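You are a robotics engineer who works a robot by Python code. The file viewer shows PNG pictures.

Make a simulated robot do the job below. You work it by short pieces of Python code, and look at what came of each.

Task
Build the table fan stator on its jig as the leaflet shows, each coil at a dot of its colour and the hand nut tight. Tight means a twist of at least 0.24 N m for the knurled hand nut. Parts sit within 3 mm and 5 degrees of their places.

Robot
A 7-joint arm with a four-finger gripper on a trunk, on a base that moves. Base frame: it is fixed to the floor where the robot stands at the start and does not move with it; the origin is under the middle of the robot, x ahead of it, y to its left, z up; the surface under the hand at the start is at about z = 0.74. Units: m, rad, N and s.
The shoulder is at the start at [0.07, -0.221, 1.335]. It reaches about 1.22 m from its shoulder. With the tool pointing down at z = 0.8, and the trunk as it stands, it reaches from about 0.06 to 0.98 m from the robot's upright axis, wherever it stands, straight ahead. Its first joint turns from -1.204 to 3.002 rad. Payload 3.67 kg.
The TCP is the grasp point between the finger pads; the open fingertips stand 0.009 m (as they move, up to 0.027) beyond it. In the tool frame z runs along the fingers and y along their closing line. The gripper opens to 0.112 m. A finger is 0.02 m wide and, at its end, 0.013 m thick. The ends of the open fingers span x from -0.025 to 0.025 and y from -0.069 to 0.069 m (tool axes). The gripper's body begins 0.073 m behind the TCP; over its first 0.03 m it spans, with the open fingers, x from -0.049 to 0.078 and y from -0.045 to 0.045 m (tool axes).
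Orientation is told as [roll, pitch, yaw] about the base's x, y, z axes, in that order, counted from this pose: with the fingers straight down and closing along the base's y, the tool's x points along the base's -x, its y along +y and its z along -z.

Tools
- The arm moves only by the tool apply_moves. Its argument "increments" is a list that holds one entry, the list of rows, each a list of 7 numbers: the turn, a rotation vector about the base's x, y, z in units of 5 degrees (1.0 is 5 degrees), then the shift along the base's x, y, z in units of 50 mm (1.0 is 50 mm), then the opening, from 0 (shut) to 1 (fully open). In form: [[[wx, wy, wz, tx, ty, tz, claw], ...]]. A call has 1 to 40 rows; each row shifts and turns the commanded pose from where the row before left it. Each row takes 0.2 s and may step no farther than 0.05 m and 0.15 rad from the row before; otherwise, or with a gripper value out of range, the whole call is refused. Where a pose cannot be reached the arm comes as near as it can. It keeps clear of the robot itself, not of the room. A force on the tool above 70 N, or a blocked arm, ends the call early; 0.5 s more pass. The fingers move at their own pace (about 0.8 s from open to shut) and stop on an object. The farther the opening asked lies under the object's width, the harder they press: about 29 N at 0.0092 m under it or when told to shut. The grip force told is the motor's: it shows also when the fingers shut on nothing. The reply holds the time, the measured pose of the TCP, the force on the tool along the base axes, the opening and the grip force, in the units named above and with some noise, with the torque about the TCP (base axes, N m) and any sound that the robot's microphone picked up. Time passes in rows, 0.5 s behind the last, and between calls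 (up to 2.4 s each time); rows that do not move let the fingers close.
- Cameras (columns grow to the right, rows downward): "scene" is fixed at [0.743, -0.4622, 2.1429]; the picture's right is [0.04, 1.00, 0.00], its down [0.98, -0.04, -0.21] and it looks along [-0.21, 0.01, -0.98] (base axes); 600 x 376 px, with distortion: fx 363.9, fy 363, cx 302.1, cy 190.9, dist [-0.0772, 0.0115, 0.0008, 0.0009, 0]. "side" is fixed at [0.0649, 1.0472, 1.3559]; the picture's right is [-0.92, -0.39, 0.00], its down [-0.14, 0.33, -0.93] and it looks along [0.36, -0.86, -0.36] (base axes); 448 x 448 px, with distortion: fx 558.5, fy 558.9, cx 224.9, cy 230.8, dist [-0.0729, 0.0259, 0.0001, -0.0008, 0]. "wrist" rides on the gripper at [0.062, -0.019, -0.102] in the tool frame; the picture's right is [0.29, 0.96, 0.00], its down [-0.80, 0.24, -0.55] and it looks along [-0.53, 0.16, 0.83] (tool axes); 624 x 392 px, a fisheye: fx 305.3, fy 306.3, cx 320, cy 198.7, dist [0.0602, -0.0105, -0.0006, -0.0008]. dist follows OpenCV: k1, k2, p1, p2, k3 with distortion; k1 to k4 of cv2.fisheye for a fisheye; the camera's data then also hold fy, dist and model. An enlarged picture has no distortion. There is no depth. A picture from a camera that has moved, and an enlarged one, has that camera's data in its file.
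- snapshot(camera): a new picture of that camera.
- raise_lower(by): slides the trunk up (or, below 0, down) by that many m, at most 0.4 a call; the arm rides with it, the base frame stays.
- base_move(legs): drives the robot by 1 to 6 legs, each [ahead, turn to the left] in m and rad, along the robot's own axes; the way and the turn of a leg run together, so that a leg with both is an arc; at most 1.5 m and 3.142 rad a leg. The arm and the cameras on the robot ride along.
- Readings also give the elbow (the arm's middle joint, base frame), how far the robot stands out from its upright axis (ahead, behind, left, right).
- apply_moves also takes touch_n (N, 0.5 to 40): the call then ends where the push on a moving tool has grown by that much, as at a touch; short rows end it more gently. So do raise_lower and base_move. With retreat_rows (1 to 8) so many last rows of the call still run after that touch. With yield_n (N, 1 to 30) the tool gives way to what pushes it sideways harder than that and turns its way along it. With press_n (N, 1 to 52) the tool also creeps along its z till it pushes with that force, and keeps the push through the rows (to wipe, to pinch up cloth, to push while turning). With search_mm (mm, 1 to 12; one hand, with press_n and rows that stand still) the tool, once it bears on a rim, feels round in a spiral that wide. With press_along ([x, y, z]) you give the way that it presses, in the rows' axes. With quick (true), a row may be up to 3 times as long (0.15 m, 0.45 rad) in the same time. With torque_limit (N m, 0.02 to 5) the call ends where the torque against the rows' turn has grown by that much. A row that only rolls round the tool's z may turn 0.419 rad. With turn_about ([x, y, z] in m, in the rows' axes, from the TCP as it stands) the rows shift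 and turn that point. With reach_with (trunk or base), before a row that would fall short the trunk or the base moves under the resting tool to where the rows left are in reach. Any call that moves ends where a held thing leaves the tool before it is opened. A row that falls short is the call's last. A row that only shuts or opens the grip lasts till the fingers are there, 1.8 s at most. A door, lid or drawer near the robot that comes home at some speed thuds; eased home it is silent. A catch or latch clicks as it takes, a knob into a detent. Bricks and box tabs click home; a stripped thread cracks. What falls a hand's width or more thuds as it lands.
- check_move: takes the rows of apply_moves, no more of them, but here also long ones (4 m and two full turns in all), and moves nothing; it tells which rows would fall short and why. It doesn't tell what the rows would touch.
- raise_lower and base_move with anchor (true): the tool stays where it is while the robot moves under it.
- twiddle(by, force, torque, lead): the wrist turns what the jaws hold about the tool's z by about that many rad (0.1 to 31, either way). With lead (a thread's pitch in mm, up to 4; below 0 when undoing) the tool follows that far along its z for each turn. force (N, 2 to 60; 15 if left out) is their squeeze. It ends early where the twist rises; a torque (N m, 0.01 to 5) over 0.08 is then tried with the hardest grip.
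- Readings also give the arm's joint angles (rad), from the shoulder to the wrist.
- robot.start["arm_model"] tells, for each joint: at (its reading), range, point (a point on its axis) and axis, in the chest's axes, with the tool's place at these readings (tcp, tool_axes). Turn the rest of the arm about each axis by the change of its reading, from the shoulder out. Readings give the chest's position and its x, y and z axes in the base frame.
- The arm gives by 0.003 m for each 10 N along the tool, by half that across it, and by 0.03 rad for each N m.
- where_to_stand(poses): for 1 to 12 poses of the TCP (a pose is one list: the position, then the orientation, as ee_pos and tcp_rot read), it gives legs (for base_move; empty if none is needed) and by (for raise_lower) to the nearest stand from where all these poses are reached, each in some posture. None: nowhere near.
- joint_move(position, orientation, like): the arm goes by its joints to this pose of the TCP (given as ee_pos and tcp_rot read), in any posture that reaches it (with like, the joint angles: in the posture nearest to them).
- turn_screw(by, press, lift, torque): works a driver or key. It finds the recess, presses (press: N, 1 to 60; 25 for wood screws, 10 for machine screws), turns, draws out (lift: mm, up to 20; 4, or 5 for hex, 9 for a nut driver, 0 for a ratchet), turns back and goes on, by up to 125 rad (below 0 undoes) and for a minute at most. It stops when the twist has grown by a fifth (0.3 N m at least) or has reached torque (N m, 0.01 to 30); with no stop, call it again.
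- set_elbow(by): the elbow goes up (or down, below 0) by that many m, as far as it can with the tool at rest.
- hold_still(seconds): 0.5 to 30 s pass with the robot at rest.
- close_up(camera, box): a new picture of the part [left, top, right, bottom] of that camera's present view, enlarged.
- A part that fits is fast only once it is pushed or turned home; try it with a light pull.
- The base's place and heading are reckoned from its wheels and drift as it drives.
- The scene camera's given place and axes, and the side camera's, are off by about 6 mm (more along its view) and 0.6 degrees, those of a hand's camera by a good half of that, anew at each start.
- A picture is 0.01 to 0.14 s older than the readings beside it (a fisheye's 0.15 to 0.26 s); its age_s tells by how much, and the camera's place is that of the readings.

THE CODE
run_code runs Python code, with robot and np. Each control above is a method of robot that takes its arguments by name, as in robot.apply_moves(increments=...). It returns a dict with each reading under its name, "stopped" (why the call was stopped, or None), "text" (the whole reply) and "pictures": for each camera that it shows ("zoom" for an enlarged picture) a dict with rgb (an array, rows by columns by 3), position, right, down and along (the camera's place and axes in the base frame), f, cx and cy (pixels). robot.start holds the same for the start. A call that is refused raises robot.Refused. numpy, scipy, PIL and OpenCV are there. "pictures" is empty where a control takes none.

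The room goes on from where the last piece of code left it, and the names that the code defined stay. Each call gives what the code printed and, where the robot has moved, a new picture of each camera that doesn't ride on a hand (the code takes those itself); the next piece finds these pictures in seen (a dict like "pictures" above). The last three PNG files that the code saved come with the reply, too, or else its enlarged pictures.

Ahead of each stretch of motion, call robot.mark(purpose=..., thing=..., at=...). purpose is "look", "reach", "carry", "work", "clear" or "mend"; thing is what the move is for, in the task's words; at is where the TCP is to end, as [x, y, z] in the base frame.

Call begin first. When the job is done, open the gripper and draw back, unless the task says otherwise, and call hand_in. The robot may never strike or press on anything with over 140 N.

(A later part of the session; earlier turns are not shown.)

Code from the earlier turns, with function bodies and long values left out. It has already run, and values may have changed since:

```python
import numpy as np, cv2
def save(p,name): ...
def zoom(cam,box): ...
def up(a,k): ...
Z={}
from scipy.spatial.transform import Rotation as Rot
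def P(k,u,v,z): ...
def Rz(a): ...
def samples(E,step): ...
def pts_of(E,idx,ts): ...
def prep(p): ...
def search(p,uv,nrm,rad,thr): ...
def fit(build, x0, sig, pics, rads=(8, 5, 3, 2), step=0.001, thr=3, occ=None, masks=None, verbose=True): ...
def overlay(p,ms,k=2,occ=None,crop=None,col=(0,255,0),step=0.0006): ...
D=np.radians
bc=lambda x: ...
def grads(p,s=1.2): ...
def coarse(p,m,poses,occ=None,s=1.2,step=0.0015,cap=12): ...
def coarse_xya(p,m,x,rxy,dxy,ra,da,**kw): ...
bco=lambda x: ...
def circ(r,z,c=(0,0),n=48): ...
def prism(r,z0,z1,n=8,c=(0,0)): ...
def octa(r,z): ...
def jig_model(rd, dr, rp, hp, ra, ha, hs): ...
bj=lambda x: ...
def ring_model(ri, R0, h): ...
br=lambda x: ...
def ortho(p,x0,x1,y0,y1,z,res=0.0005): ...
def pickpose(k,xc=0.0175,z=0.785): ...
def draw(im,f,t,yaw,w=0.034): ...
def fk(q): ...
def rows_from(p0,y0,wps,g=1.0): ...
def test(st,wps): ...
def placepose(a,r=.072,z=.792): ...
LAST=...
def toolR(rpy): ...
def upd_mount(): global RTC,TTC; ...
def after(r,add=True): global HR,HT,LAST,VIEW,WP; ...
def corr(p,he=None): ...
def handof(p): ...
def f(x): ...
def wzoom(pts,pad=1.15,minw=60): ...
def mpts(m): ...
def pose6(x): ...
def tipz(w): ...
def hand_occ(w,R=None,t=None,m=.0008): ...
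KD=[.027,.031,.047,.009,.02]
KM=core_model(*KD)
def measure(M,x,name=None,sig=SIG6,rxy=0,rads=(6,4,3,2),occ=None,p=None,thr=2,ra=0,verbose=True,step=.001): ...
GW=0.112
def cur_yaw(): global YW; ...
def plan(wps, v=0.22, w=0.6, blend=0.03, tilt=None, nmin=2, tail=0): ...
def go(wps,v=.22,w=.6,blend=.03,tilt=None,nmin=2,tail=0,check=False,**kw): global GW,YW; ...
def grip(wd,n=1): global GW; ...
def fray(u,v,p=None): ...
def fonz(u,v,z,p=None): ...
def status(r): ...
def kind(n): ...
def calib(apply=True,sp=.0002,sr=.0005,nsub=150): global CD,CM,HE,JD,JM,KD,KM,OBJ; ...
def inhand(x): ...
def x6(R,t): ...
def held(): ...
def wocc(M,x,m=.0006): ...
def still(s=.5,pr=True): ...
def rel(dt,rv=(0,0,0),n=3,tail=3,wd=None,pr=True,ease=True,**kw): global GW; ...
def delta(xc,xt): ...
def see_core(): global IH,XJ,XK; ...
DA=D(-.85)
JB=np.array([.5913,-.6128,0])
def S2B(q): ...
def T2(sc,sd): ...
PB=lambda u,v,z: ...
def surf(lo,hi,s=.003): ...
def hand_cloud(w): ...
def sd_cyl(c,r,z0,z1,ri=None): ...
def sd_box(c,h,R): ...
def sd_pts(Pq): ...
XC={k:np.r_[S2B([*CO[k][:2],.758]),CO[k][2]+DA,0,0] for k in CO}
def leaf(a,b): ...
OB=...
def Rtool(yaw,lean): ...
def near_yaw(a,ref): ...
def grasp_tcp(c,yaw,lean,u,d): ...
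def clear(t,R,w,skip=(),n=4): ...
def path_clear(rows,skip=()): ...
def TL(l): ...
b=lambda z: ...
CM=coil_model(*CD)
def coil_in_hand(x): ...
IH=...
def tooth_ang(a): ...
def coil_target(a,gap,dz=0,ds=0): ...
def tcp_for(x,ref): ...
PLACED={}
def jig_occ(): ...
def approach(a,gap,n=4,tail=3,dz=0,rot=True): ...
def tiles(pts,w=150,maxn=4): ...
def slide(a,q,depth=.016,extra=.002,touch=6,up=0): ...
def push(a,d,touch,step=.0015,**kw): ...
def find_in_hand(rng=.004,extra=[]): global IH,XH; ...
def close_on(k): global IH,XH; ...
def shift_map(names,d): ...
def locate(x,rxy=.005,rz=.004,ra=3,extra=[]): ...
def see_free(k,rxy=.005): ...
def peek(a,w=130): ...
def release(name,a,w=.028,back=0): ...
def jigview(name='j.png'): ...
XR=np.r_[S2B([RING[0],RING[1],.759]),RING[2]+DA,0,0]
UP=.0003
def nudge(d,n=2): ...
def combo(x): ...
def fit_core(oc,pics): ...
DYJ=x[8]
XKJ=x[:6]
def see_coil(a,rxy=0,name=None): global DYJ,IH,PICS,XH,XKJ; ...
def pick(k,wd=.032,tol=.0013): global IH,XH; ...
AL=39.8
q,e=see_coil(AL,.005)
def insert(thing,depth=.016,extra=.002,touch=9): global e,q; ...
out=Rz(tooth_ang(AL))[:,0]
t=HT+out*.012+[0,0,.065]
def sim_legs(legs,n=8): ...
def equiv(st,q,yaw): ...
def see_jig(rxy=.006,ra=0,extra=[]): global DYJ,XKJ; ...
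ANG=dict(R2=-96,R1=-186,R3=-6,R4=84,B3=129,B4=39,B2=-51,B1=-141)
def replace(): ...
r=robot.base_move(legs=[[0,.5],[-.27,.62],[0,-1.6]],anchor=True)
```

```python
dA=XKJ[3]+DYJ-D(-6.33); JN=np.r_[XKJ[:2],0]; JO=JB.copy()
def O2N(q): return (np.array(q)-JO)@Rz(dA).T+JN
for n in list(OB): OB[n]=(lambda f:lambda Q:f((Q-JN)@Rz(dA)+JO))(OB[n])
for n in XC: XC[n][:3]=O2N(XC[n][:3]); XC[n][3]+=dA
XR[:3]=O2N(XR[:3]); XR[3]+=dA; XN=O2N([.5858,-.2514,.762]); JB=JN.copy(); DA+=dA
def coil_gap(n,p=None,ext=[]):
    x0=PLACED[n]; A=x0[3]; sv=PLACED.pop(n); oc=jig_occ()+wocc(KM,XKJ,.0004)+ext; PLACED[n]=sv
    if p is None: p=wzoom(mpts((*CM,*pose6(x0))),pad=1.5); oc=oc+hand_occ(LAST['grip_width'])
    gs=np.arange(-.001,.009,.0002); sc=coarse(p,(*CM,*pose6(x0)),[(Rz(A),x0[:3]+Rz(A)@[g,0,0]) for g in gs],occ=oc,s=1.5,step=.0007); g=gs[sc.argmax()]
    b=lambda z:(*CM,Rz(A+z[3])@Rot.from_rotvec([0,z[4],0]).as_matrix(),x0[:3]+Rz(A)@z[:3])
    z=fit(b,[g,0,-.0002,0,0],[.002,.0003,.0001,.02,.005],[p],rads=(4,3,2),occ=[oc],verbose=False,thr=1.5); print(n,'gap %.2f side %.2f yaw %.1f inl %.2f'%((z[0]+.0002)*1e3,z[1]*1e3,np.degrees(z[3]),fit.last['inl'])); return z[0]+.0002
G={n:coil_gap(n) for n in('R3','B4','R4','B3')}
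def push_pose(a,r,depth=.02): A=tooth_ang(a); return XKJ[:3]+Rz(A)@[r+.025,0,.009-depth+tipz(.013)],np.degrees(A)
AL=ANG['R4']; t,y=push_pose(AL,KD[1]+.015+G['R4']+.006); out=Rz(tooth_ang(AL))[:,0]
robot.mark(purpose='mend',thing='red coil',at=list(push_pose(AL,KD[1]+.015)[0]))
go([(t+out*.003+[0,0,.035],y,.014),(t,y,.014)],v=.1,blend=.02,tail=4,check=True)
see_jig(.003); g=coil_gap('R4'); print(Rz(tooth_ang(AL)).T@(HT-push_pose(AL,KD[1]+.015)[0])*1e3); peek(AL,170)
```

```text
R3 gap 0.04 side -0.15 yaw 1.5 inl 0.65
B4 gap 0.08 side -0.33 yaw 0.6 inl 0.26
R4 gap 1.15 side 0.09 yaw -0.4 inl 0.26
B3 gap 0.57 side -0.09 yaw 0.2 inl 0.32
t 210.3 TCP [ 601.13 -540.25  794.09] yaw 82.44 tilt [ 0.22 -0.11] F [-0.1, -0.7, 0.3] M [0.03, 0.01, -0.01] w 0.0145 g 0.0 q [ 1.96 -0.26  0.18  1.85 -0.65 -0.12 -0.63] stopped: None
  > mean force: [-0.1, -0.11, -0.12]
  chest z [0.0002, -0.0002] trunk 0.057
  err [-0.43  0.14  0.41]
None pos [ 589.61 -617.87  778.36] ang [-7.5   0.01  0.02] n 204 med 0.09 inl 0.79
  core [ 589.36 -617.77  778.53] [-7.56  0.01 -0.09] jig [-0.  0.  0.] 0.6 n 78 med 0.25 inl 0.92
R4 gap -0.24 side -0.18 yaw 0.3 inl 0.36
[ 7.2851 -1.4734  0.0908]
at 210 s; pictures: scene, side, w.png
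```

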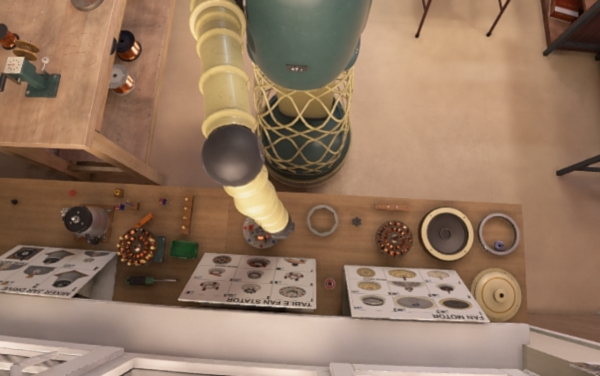

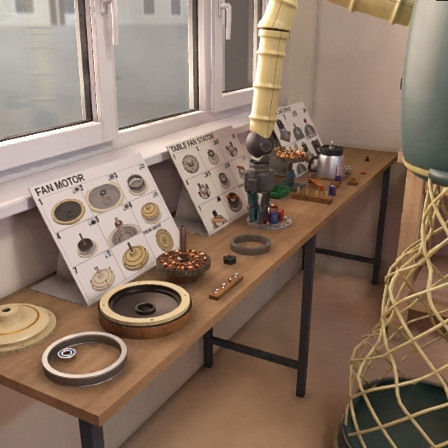

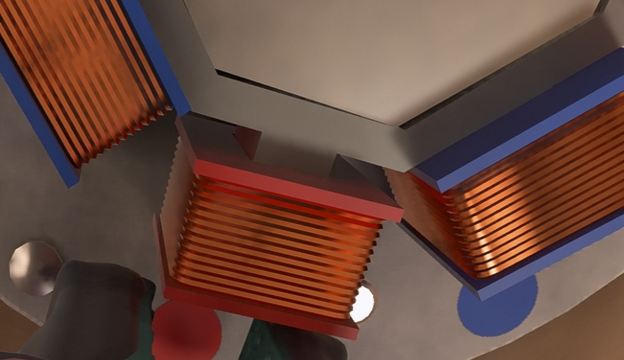

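```python
R=Rz(tooth_ang(AL)); st=[[-.001,.0012,0]]+[[-.0016,0,0]]*5
r=robot.apply_moves(increments=[[[0,0,0,*map(float,R@s/.05),GW/.112] for s in st]],touch_n=7); after(r); status(r); print(R.T@r['wrist_force']); peek(AL,170)
```

```text
t 211.8 TCP [ 599.45 -548.28  793.56] yaw 82.72 tilt [ 0.21 -0.18] F [0.3, 3.1, 0.3] M [0.11, -0.01, 0.05] w 0.0145 g 0.8 q [ 1.96 -0.25  0.17  1.86 -0.66 -0.11 -0.64] stopped: None
  chest z [0.0002, 0.0001] trunk 0.057
[3.1125 0.1102 0.3   ]
at 212 s; pictures: scene, side, w.png
```

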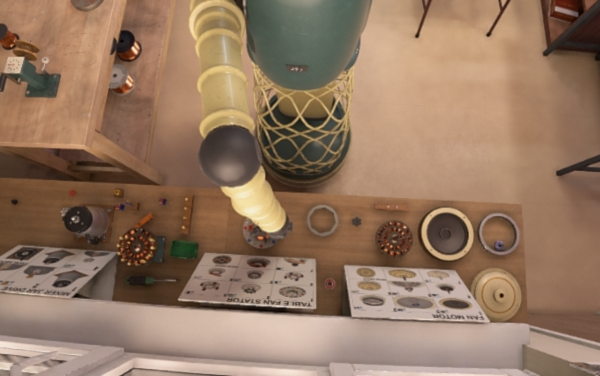

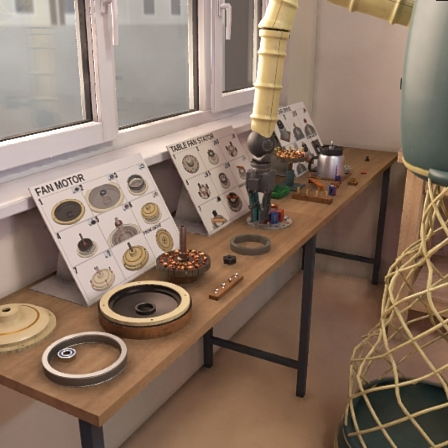

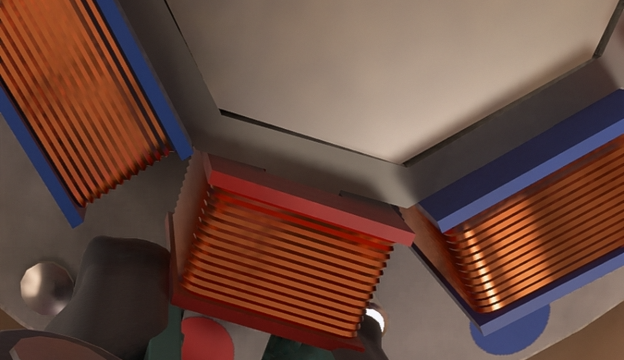

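```python
k='B2'; LEAN=5; U,DP=-.0043,.021; y=near_yaw(XC[k][3],74); g=grasp_tcp(XC[k],y,LEAN,U,DP); hv=g+[0,0,.033]
out=Rz(tooth_ang(AL))[:,0]
wps=[(HT+out*.008+[0,0,.002],cur_yaw(),.014),(HT+out*.009+[0,0,.075],cur_yaw(),.02),(g+[0,0,.075],y,.034),(hv,y,.034)]
pcx=path_clear(plan(wps,tilt=TL(LEAN),blend=.025),['jig','pB3','pR4','pB4']); print(pcx,clear(g,Rtool(y,LEAN),.034,[k])); assert pcx[0]>5
robot.mark(purpose='reach',thing='blue coil',at=list(g))
go(wps,v=.16,w=.7,blend=.025,tilt=TL(LEAN),tail=5,check=True)
x=see_free(k,.007); dB2=x[:3]-XC[k][:3]; XC[k]=x; jigview()
```

```text
(12.5, 'B2', 15) [(28.4, 'rack'), (42.2, 'wire'), (42.5, 'bar'), (49.4, 'needle')]
t 217.0 TCP [ 466.69 -976.19  817.5 ] yaw 73.00 tilt [-0.17 -4.82] F [0.5, -0.1, -0.1] M [0.01, -0.04, -0.03] w 0.0333 g 0.1 q [ 2.09  0.63 -0.14  1.96 -0.98 -0.12 -1.05] stopped: None
  > mean force: [0.04, 0.22, -0.07]
  chest z [0.0001, -0.0006] trunk 0.057
  err [-1.24  0.55 -0.54]
  coil [  460.82 -1000.83   757.59] [72.88 -0.07 -0.04] inl 0.84
  off [ 0.7  1.6 -0.4]
at 217 s; pictures: scene, side, w.png, j.png
```

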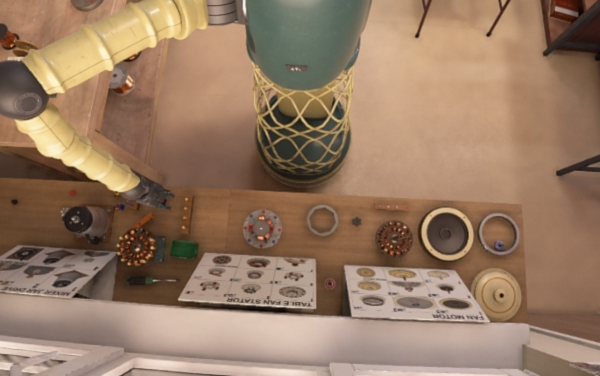

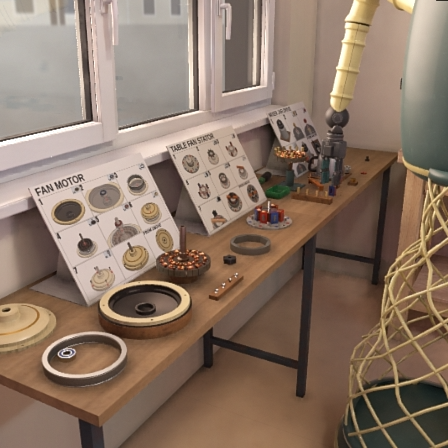

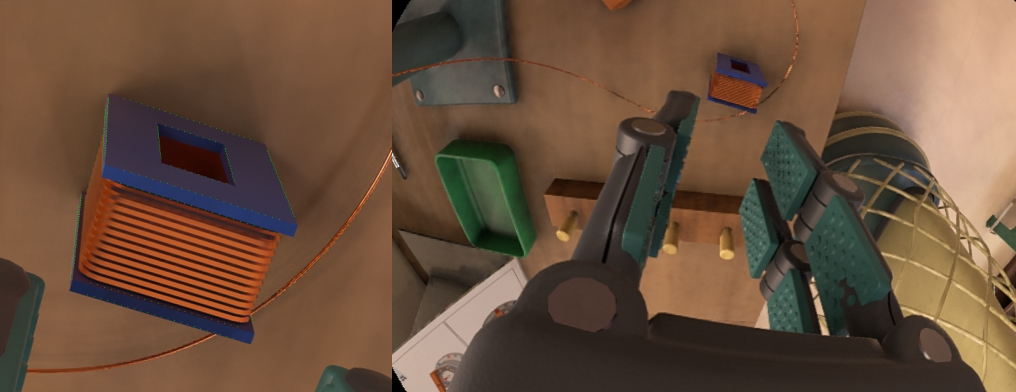

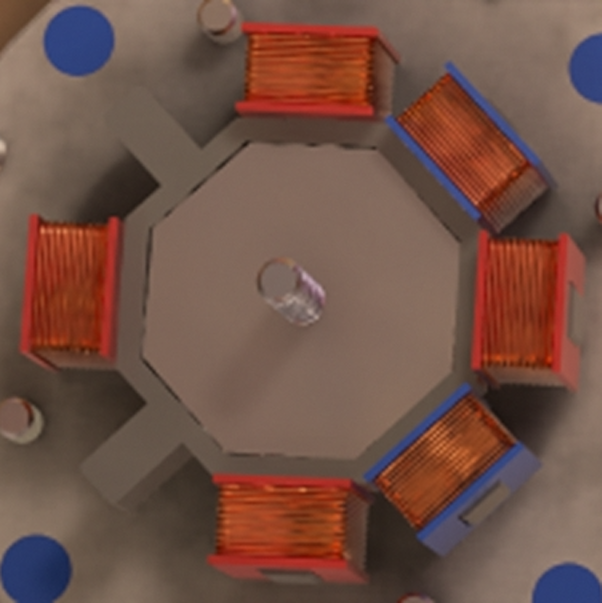

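```python
pick('B2',wd=.034,tol=.0009)
```

```text
coil [  460.66 -1000.99   758.02] [72.89 -0.2  -0.05] inl 0.84
  off [-0.2 -0.2  0.4]
t 219.4 TCP [ 467.67 -976.71  785.38] yaw 73.04 tilt [-0.13 -4.8 ] F [0.2, 0.0, -0.8] M [0.0, -0.02, 0.02] w 0.0333 g 0.1 q [ 2.01  0.62 -0.11  1.92 -0.98 -0.08 -1.05] stopped: None
  > mean force: [-0.04, -0.2, -0.14]
  chest z [0.0001, -0.0006] trunk 0.057
  err [-0.71 -1.44  0.32]
  coil [  459.98 -1001.54   757.97] [72.86 -0.06 -0.  ] inl 0.87
  tip u -3.34 side -0.17 depth 20.56
at 219 s; pictures: scene, side, w.png
```

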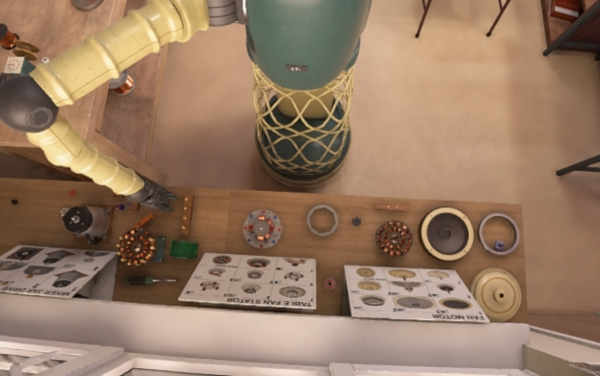

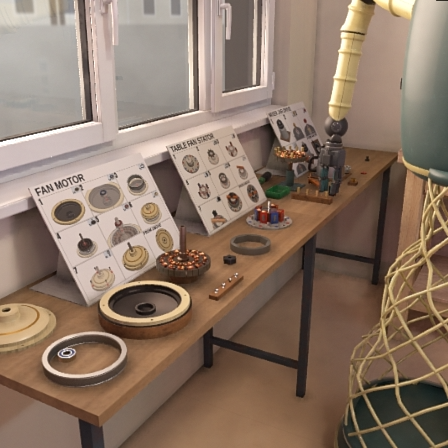

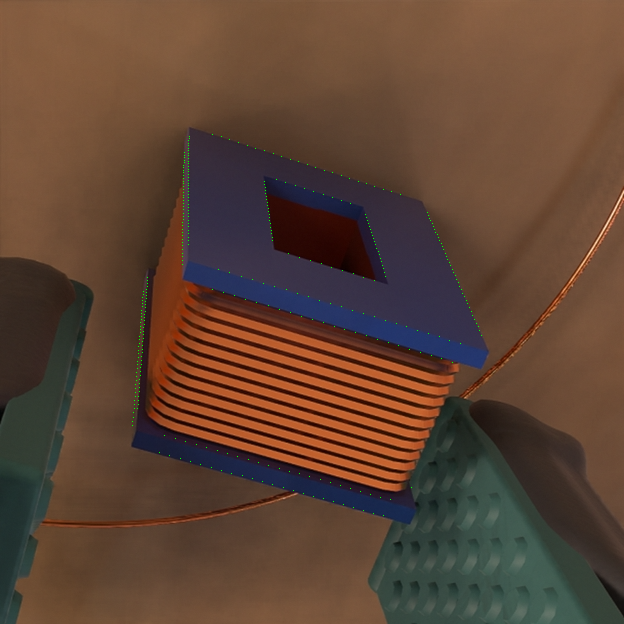

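```python
def shift_close(k,du,ds=0):
    global IH,GW
    d=Rz(D(cur_yaw()))@[-du,ds,0]; IH=inhand(XH); IH=(IH[0],IH[1]-HR.T@d)
    r=robot.apply_moves(increments=[[[0,0,0,*map(float,d/.05),GW/.112],[0]*6+[GW/.112],[0]*6+[.012/.112]]]); GW=.012; after(r); status(r); im=find_in_hand(); OB.pop(k,None); save(im,'w.png')
shift_close('B2',-.0009); q_=coil_in_hand(XH); assert -.0052<q_[0] and fit.last['inl']>.7
AL=-52; t,y,tl=tcp_for(coil_target(AL,.007,.005),AL); out=Rz(tooth_ang(AL))[:,0]
wps=[(HT+[0,0,.075],cur_yaw(),GW),(t+out*.002+[0,-.025,.05],y,GW),(t,y,GW)]
pcx=path_clear(plan(wps,tilt=tl,blend=.03)); print(pcx); assert pcx[0]>9
robot.mark(purpose='carry',thing='blue coil',at=list(tcp_for(coil_target(AL,-.016),AL)[0]))
go(wps,v=.15,w=.7,tilt=tl,blend=.03,tail=5,check=True); still(1,False); q,e=see_coil(AL,.005)
```

```text
t 220.5 TCP [ 468.43 -975.24  786.24] yaw 73.10 tilt [-0.01 -5.3 ] F [0.7, 0.0, 0.0] M [0.04, -0.02, -0.01] w 0.0235 g 29.0 q [ 2.01  0.64 -0.1   1.92 -0.99 -0.1  -1.06] stopped: None
  > mean force: [0.2, 0.04, -0.07]
  chest z [0.0002, -0.0004] trunk 0.057
n [(765, 766)] med|r| 0.18 inl 0.86
  tip u -4.55 side -0.02 depth 20.93
  in hand [29.36  0.01 24.62] [-0.9957  0.0038  0.0922]
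  tip u -4.55 side -0.02 depth 20.93
(17.2, 'jig', 23)
t 226.2 TCP [ 643.15 -687.66  799.89] yaw -52.54 tilt [ 0.03 -4.92] F [0.1, 0.6, -1.5] M [-0.04, -0.03, 0.03] w 0.0235 g 28.5 q [ 1.95 -0.2  -0.04  1.82  0.46 -0.08  0.48] stopped: None
  > mean force: [0.08, 0.01, -0.41]
  chest z [0.0002, -0.0003] trunk 0.057
  err [ 0.07  0.5  -0.86]
  core [ 591.15 -618.61  778.82] [-6.1  -0.09  0.09] jig [ 0.01  0.26 -0.08] -0.83 n 244 med 0.23 inl 0.84
  window: gap 4.59 side -2.07 up 4.45 ang [ 0.11  0.34 -1.38] in hand [29.41 -0.06 24.21] inl 0.81
at 227 s; pictures: scene, side, w.png
```

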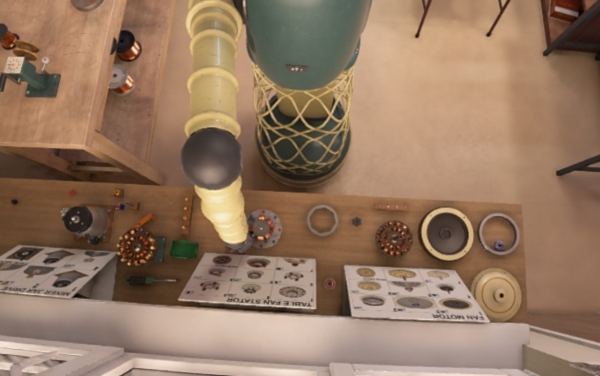

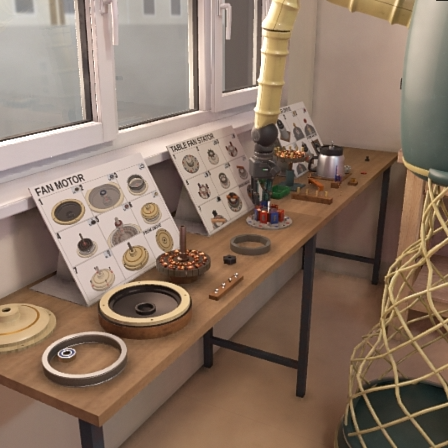

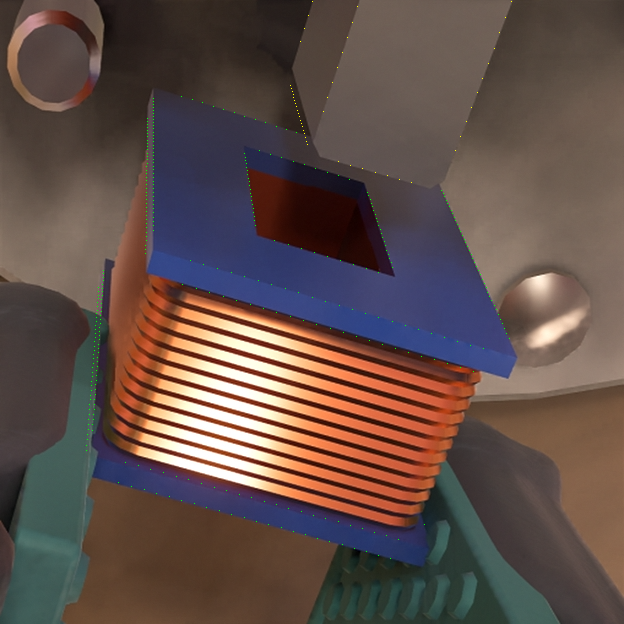

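```python
IH=(IH[0],IH[1]+[0,0,.0002]); XH=held(); insert('blue coil',extra=.0015)
```

```text
t 228.9 TCP [ 644.32 -682.72  796.69] yaw -51.27 tilt [ 0.35 -5.08] F [-0.1, -0.7, -0.1] M [-0.05, 0.06, 0.01] w 0.0235 g 29.3 q [ 1.94 -0.2  -0.03  1.82  0.46 -0.07  0.48] stopped: None
  > mean force: [0.32, 0.02, -0.48]
  chest z [0.0003, -0.0002] trunk 0.057
  asked [ 0.35  4.2  -3.77] went [ 1.18  4.94 -3.2 ]
  core [ 591.4  -617.72  778.97] [-6.02 -0.01  0.02] jig [ 0.01  0.29 -0.06] -0.78 n 244 med 0.12 inl 0.83
  window: gap 2.14 side 0.51 up 0.91 ang [ 0.39  0.08 -0.12] in hand [29.37 -0.05 24.32] inl 0.81
  up 0.84
t 231.8 TCP [ 630.94 -670.71  796.52] yaw -51.40 tilt [ 0.27 -5.21] F [0.1, -1.5, -0.4] M [-0.02, -0.04, 0.0] w 0.0235 g 28.9 q [ 1.95 -0.22 -0.01  1.84  0.46 -0.05  0.48] stopped: None
  chest z [0.0002, -0.0001] trunk 0.057
  went [-17.75  -2.84  -0.17] rows 13
  core [ 589.43 -618.87  778.96] [-5.93 -0.04 -0.01] jig [0.   0.12 0.03] -1.02 n 128 med 0.08 inl 1.00
  window: gap -15.19 side -0.10 up 0.74 ang [ 0.28 -0.23 -0.14] in hand [29.34 -0.03 24.2 ] inl 0.60
  F [ 1.2 -0.9 -0.4]
at 232 s; pictures: scene, side, w.png
```

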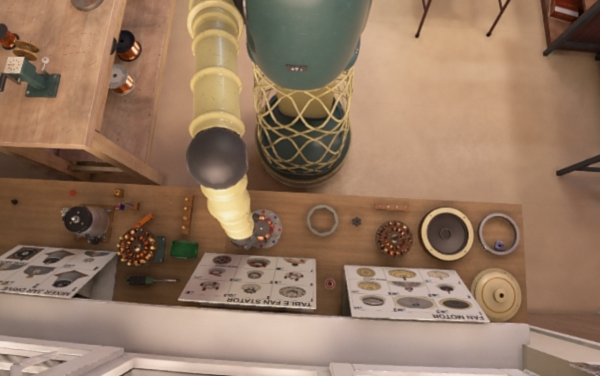

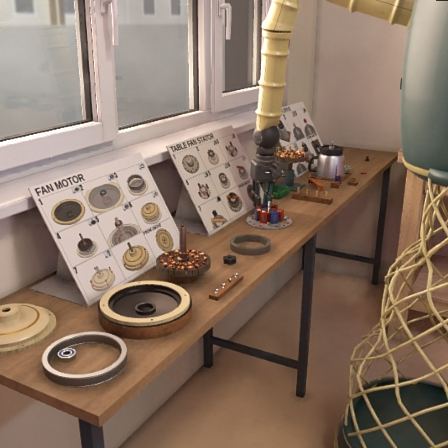

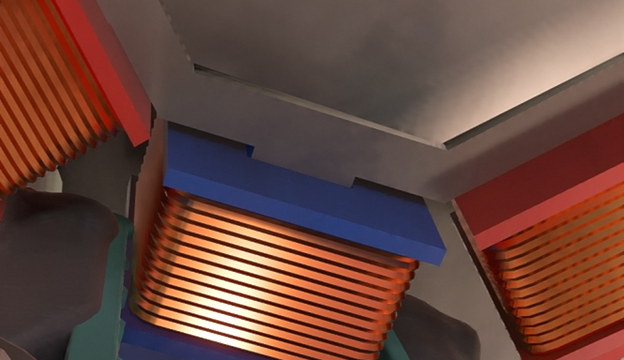

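```python
nudge(.0012)
```

```text
t 232.7 TCP [ 630.7  -670.6   796.49] yaw -51.44 tilt [ 0.29 -5.26] F [1.7, -2.6, 0.9] M [-0.03, -0.04, 0.02] w 0.0235 g 28.1 q [ 1.95 -0.22 -0.01  1.84  0.46 -0.04  0.49] stopped: None
  > mean force: [2.29, -2.35, -0.5]
  chest z [0.0002, -0.0004] trunk 0.057
  asked [-0.89  0.82 -0.1 ] went [-0.25  0.11 -0.03]
  F [ 3.3  0.3 -0.5]
at 233 s; pictures: scene, side, w.png
```

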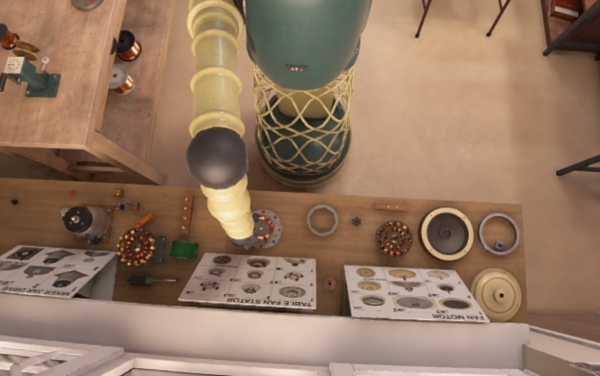

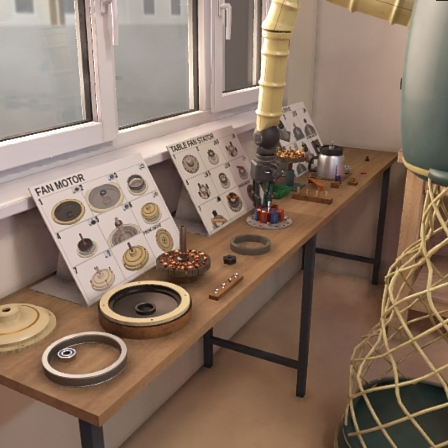

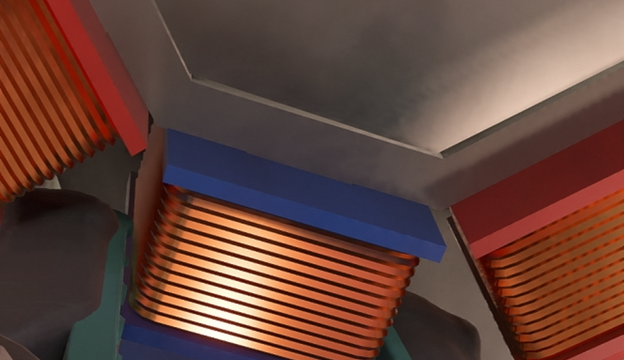

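```python
Z['sc_j']=zoom('scene',[80,183,152,228]); p=Z['sc_j']; save(up(p['rgb'],2),'a.png')
Z['sd_j']=zoom('side',[312,150,362,200]); save(up(Z['sd_j']['rgb'],1.5),'b.png')
jc=O2N([.531,-1.284,0])
def sd_jar(Q):
    r=np.interp(Q[:,2],[.745,.752,.755,.825,.835,.858],[.066,.066,.063,.053,.048,.048]); a=np.hypot(Q[:,0]-jc[0],Q[:,1]-jc[1])-r; b=Q[:,2]-.86
    return np.hypot(np.maximum(a,0),np.maximum(b,0))+np.minimum(np.maximum(a,b),0)
OB['jarb']=sd_jar
k='B1'
for l,u,d in [(5,-.0043,.018),(8,-.0048,.017),(12,-.0055,.015),(16,-.0065,.014)]:
    y=near_yaw(XC[k][3],-102); t=grasp_tcp(XC[k],y,l,u,d); print(l,clear(t,Rtool(y,l),.030,[k],5))
```

```text
5 [(6.1, 'bush'), (6.1, 'jarplate'), (6.4, 'jarb'), (13.2, 'jar'), (39.0, 'block')]
8 [(6.1, 'bush'), (6.8, 'jarb'), (7.7, 'jarplate'), (14.1, 'jar'), (39.3, 'block')]
12 [(6.1, 'bush'), (7.5, 'jarb'), (10.3, 'jarplate'), (14.0, 'jar'), (39.9, 'block')]
16 [(6.2, 'bush'), (8.0, 'jarb'), (11.7, 'jarplate'), (13.9, 'jar'), (35.7, 'needle')]
at 233 s; pictures: a.png, b.png
```

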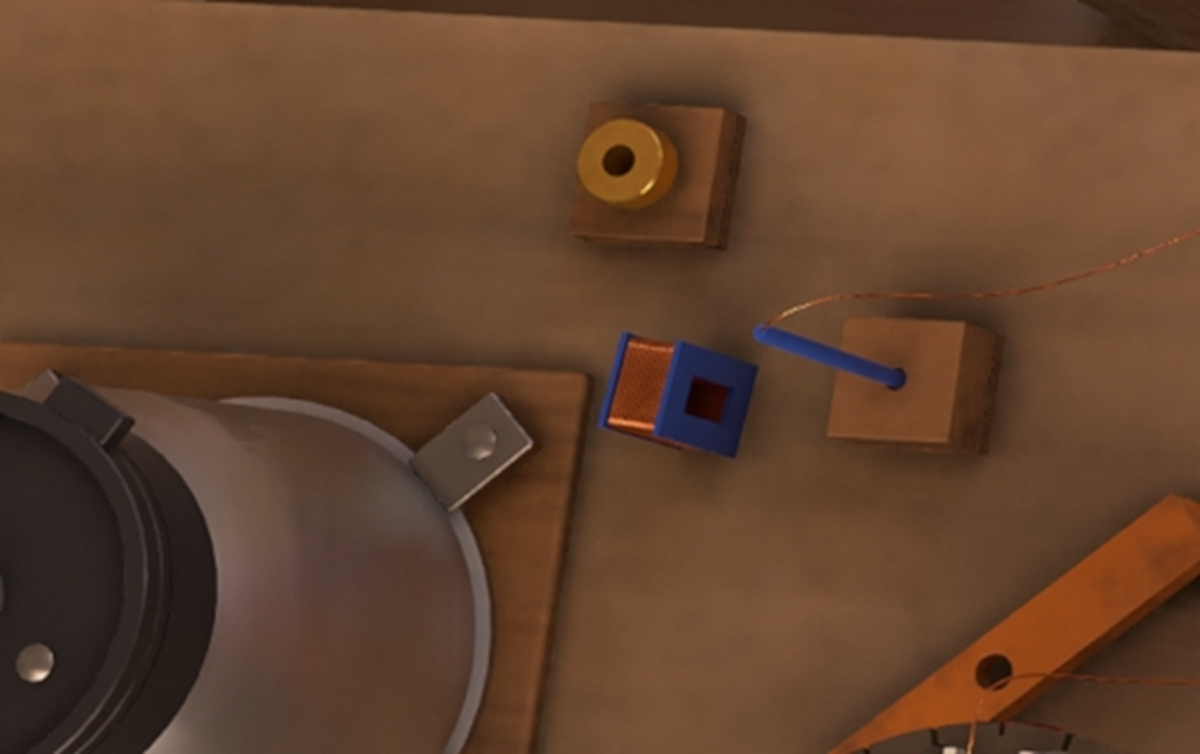

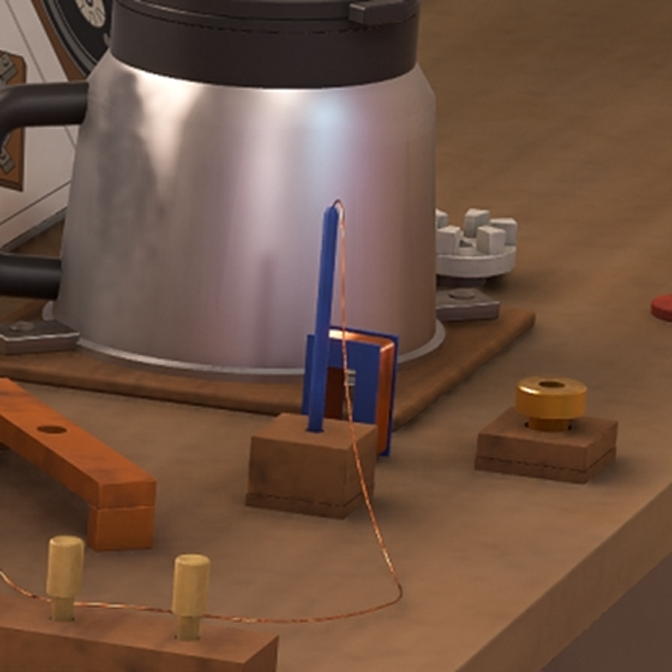

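```python
release('B2',AL,w=.027,back=.0009)
k='B1'; shift_map(['B1','jar','jarb','jars','jarplate','needle','block','bush','bar','disc','pegs','pegs2','wire'],[.0004,.0013,0])
LEAN=8; U,DP=-.0047,.0175; y=near_yaw(XC[k][3],-102); g=grasp_tcp(XC[k],y,LEAN,U,DP); ax=-Rtool(y,LEAN)[:,2]; hv=g+ax*.03
out=Rz(tooth_ang(AL))[:,0]
wps=[(HT+out*.002+[0,0,.07],cur_yaw(),.028),([.50,-.98,.885],-85,.032),(g+ax*.105,y,.032),(hv,y,.032)]
pcx=path_clear(plan(wps,tilt=TL(LEAN),blend=.025),['jig','pB2','pR2','pR3']); print(pcx); assert pcx[0]>7
robot.mark(purpose='reach',thing='blue coil',at=list(g))
go(wps,v=.16,w=.7,blend=.025,tilt=TL(LEAN),tail=5,check=True)
x=see_free(k,.005); XC[k]=x; jigview()
```

```text
t 233.9 TCP [ 630.6  -669.01  796.51] yaw -51.31 tilt [ 0.27 -5.2 ] F [-0.4, -0.3, 0.6] M [0.04, 0.02, 0.02] w 0.0272 g 0.0 q [ 1.95 -0.22 -0.01  1.85  0.47 -0.04  0.49] stopped: None
  chest z [0.0002, -0.0003] trunk 0.057
  asked [ 0.57 -0.7   0.  ] went [-0.09  1.59  0.02]
(12.2, 'B1', 17)
t 239.8 TCP [  467.77 -1193.86   820.27] yaw -102.20 tilt [-0.34 -8.07] F [-0.5, -0.1, 0.0] M [0.02, 0.0, 0.0] w 0.0301 g 0.0 q [ 1.96  0.48 -0.44  1.65  0.51 -0.24  0.55] stopped: None
  > mean force: [0.14, 0.08, -0.12]
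  chest z [0.0001, -0.0007] trunk 0.057
  err [ 0.75 -1.08  0.88]
  coil [  472.1  -1173.49   758.88] [77.23  0.07  0.09] inl 0.89
  off [ 0.4 -1.7  0.9]
at 240 s; pictures: scene, side, w.png, j.png
```

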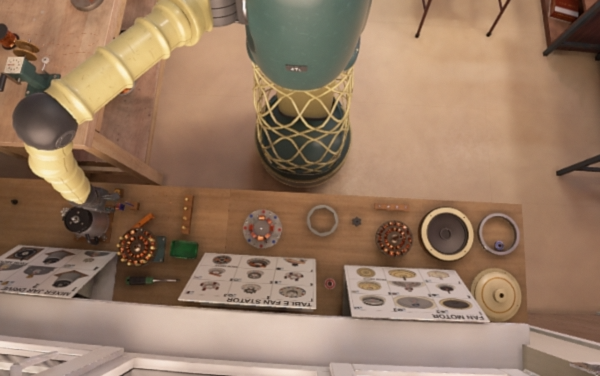

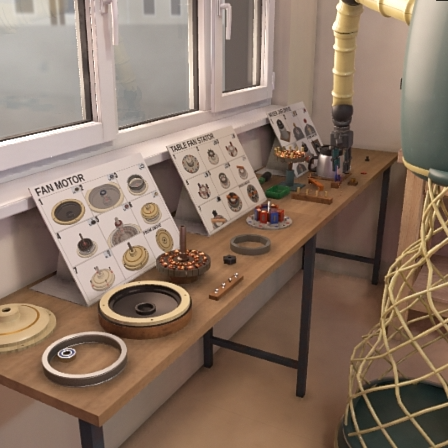

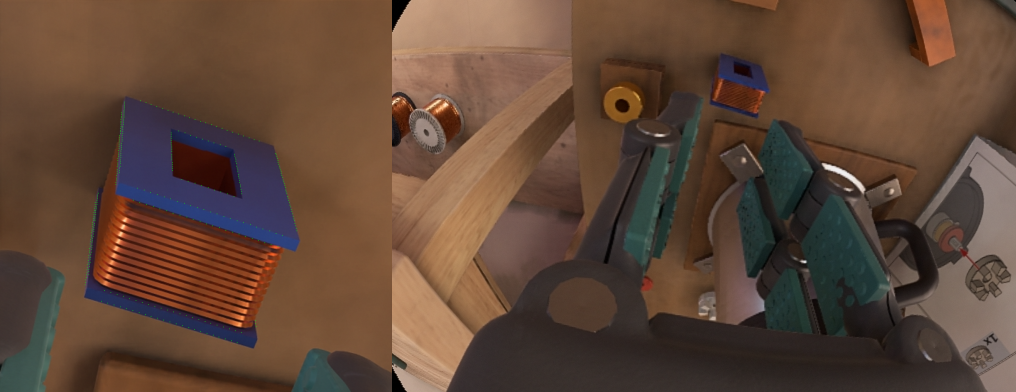

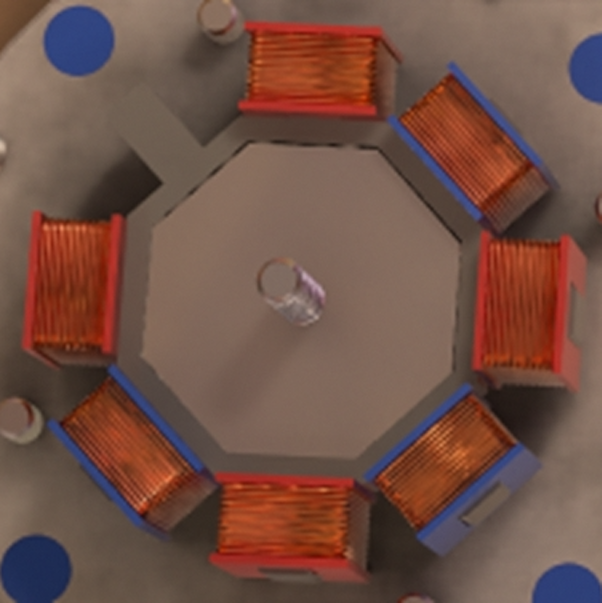

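```python
U=-.0043; pick('B1',wd=.032,tol=.0008)
```

```text
coil [  472.22 -1173.5    758.91] [77.22  0.07  0.08] inl 0.87
  off [ 0.1 -0.   0. ]
t 242.2 TCP [  466.29 -1197.92   789.14] yaw -102.88 tilt [ 0.19 -7.91] F [-0.3, -0.1, 0.7] M [-0.01, 0.04, 0.01] w 0.0301 g 0.1 q [ 1.91  0.51 -0.41  1.61  0.52 -0.22  0.55] stopped: None
  > mean force: [0.33, -0.27, -0.24]
  chest z [0.0002, -0.0008] trunk 0.057
  err [-0.51  0.3  -1.46]
  coil [  472.11 -1173.57   758.73] [77.11  0.09 -0.04] inl 0.86
  tip u -3.99 side -0.16 depth 18.74
t 242.8 TCP [  466.9  -1197.81   788.15] yaw -102.80 tilt [ 0.18 -7.85] F [-0.1, 0.6, -1.0] M [0.0, -0.03, -0.01] w 0.0237 g 29.0 q [ 1.91  0.52 -0.41  1.6   0.52 -0.22  0.55] stopped: None
  > mean force: [0.08, -0.3, -0.27]
  chest z [0.0002, -0.0008] trunk 0.057
n [(785, 788)] med|r| 0.19 inl 0.83
  tip u -4.31 side -0.09 depth 18.44
  in hand [29.34  0.07 26.94] [ 0.9905 -0.0042 -0.1376]
at 243 s; pictures: scene, side, w.png
```

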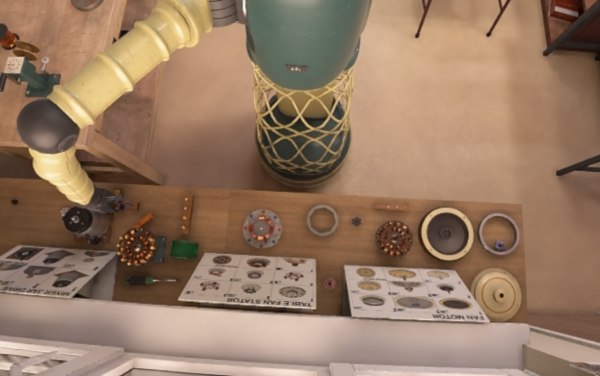

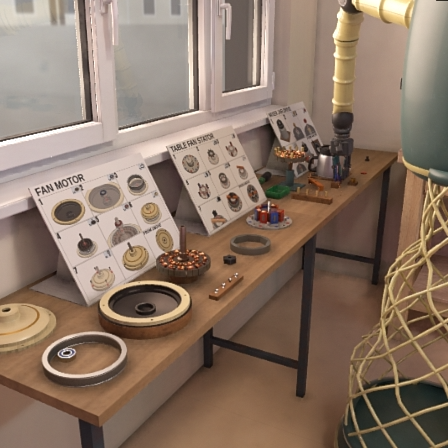

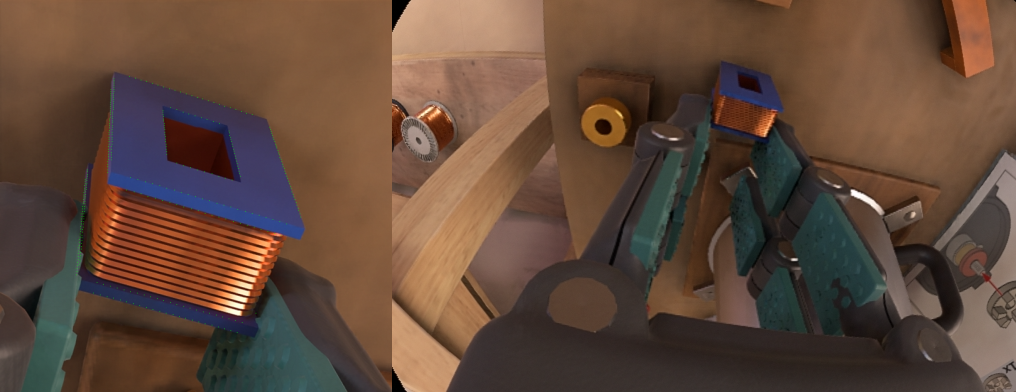

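```python
AL=-141; t,y,tl=tcp_for(coil_target(AL,.007,.005),AL); out=Rz(tooth_ang(AL))[:,0]
wps=[(HT+[0,.008,.122],cur_yaw(),GW),([.48,-1.04,.908],-115,GW),(t+out*.002+[0,-.03,.045],y,GW),(t,y,GW)]
pcx=path_clear(plan(wps,tilt=tl,blend=.025)); print(pcx); assert pcx[0]>4
robot.mark(purpose='carry',thing='blue coil',at=list(tcp_for(coil_target(AL,-.016),AL)[0]))
go(wps,v=.15,w=.7,tilt=tl,blend=.025,tail=5,check=True); still(1,False); q,e=see_coil(AL,.005)
```

```text
(13.4, 'jarplate', 0)
t 249.6 TCP [ 521.27 -672.29  805.08] yaw -140.76 tilt [ 0.39 -7.82] F [-0.5, -0.1, -0.8] M [-0.04, 0.02, 0.04] w 0.0237 g 28.9 q [ 1.98 -0.33 -0.08  2.02  1.15 -0.13  1.42] stopped: None
  > mean force: [-0.04, -0.06, -0.27]
  chest z [0.0002, -0.0001] trunk 0.057
  err [-0.48  1.15  0.4 ]
  core [ 590.04 -618.54  778.26] [-6.38  0.05  0.  ] jig [ 0.32 -0.05 -0.05] -0.4 n 221 med 0.13 inl 0.81
  window: gap 7.36 side -1.15 up 6.01 ang [0.2  0.08 0.94] in hand [29.32 -0.02 27.21] inl 0.82
at 251 s; pictures: scene, side, w.png
```

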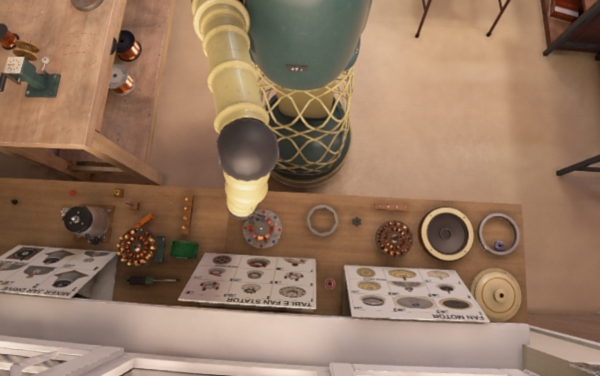

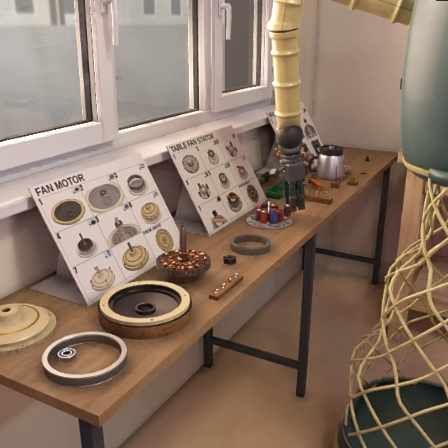

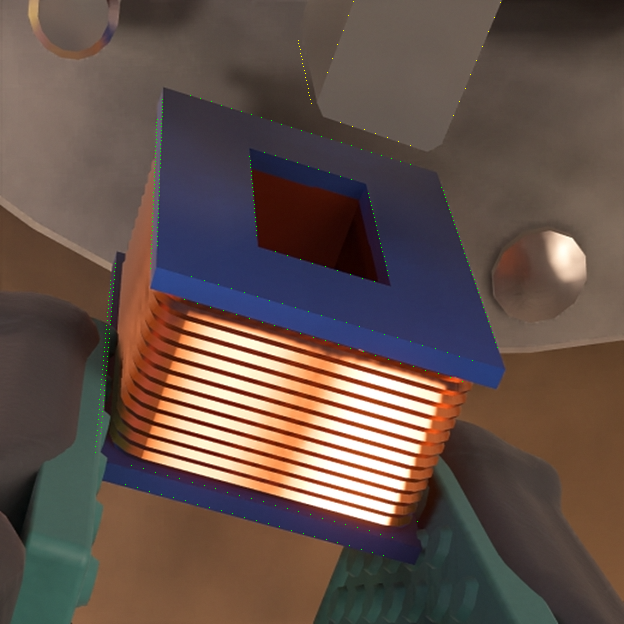

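```python
insert('blue coil',extra=.002)
```

```text
t 252.2 TCP [ 526.52 -669.7   800.33] yaw -141.75 tilt [-0.   -8.26] F [-0.3, 0.0, -0.4] M [-0.04, 0.03, 0.02] w 0.0237 g 28.6 q [ 1.96 -0.35 -0.09  2.    1.08 -0.16  1.52] stopped: None
  > mean force: [0.17, 0.11, -0.28]
  chest z [0.0002, -0.0002] trunk 0.057
  asked [ 4.9   3.01 -5.63] went [ 5.25  2.59 -4.85]
  core [ 590.49 -618.65  779.48] [-6.41  0.03  0.04] jig [ 0.31 -0.04 -0.06] -0.4 n 256 med 0.17 inl 0.82
  window: gap 2.08 side 0.13 up 0.18 ang [-0.05 -0.69 -0.09] in hand [29.31 -0.04 26.63] inl 0.84
  up -0.29
t 255.0 TCP [ 539.61 -658.6   801.6 ] yaw -141.91 tilt [-0.06 -8.48] F [-6.1, -5.0, -1.4] M [-0.11, 0.14, -0.03] w 0.0237 g 28.5 q [ 1.96 -0.37 -0.09  1.96  0.94 -0.19  1.69] stopped: None
  chest z [0.0001, -0.0003] trunk 0.057
  went [-17.16  -0.52   1.26] rows 13
  core [ 590.44 -618.7   780.74] [-6.66 -0.01  0.03] jig [-0.09 -0.09  0.01] -0.24 n 97 med 0.08 inl 1.00
  window: gap -14.92 side -0.17 up 0.08 ang [-0.22 -1.2   0.13] in hand [29.19  0.01 26.58] inl 0.70
  F [ 7.9  0.1 -1.4]
at 255 s; pictures: scene, side, w.png
```

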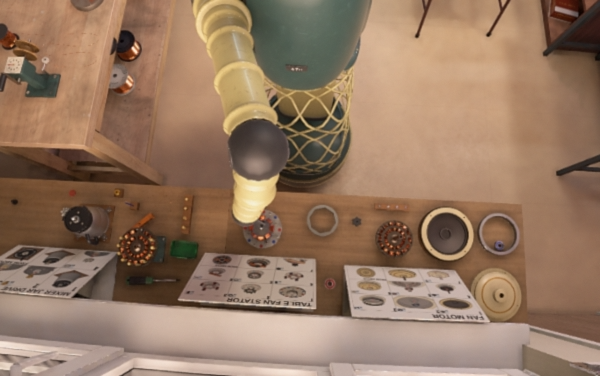

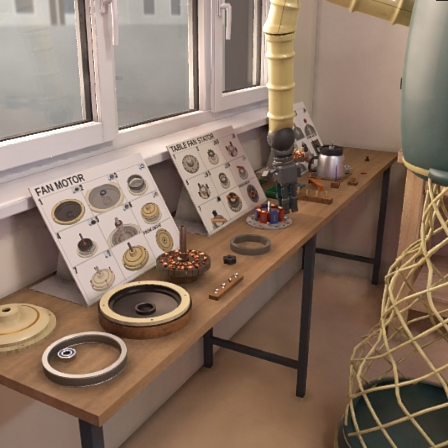

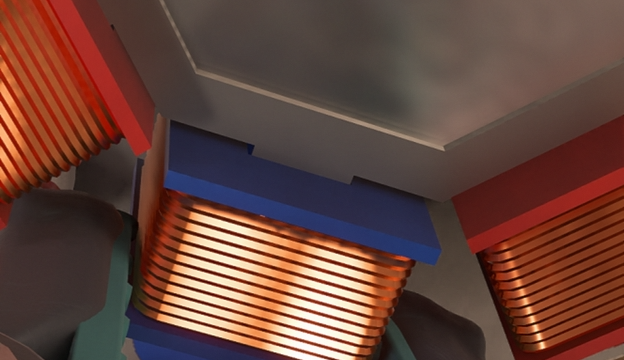

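```python
R=Rz(tooth_ang(AL)); rv=R[:,1]*D(.9); dt=XH[:3]+Rot.from_rotvec(rv).apply(HT-XH[:3])-HT+[0,0,-.0009]
r=rel(dt,rv,n=3,tail=2); print(R.T@r['mean force']); peek(AL,190)
```

```text
t 256.1 TCP [ 538.97 -659.    797.86] yaw -141.83 tilt [ 0.14 -7.64] F [-2.8, -2.4, 0.6] M [-0.06, 0.11, 0.0] w 0.0237 g 29.3 q [ 1.96 -0.34 -0.07  1.97  0.94 -0.16  1.67] stopped: None
  > mean force: [-3.62, -3.04, 0.58]
  chest z [-0.0001, -0.0006] trunk 0.057
  asked [-0.37 -0.3  -1.3 ] went [-0.64 -0.41 -3.74]
[4.7251 0.1389 0.58  ]
at 256 s; pictures: scene, side, w.png
```

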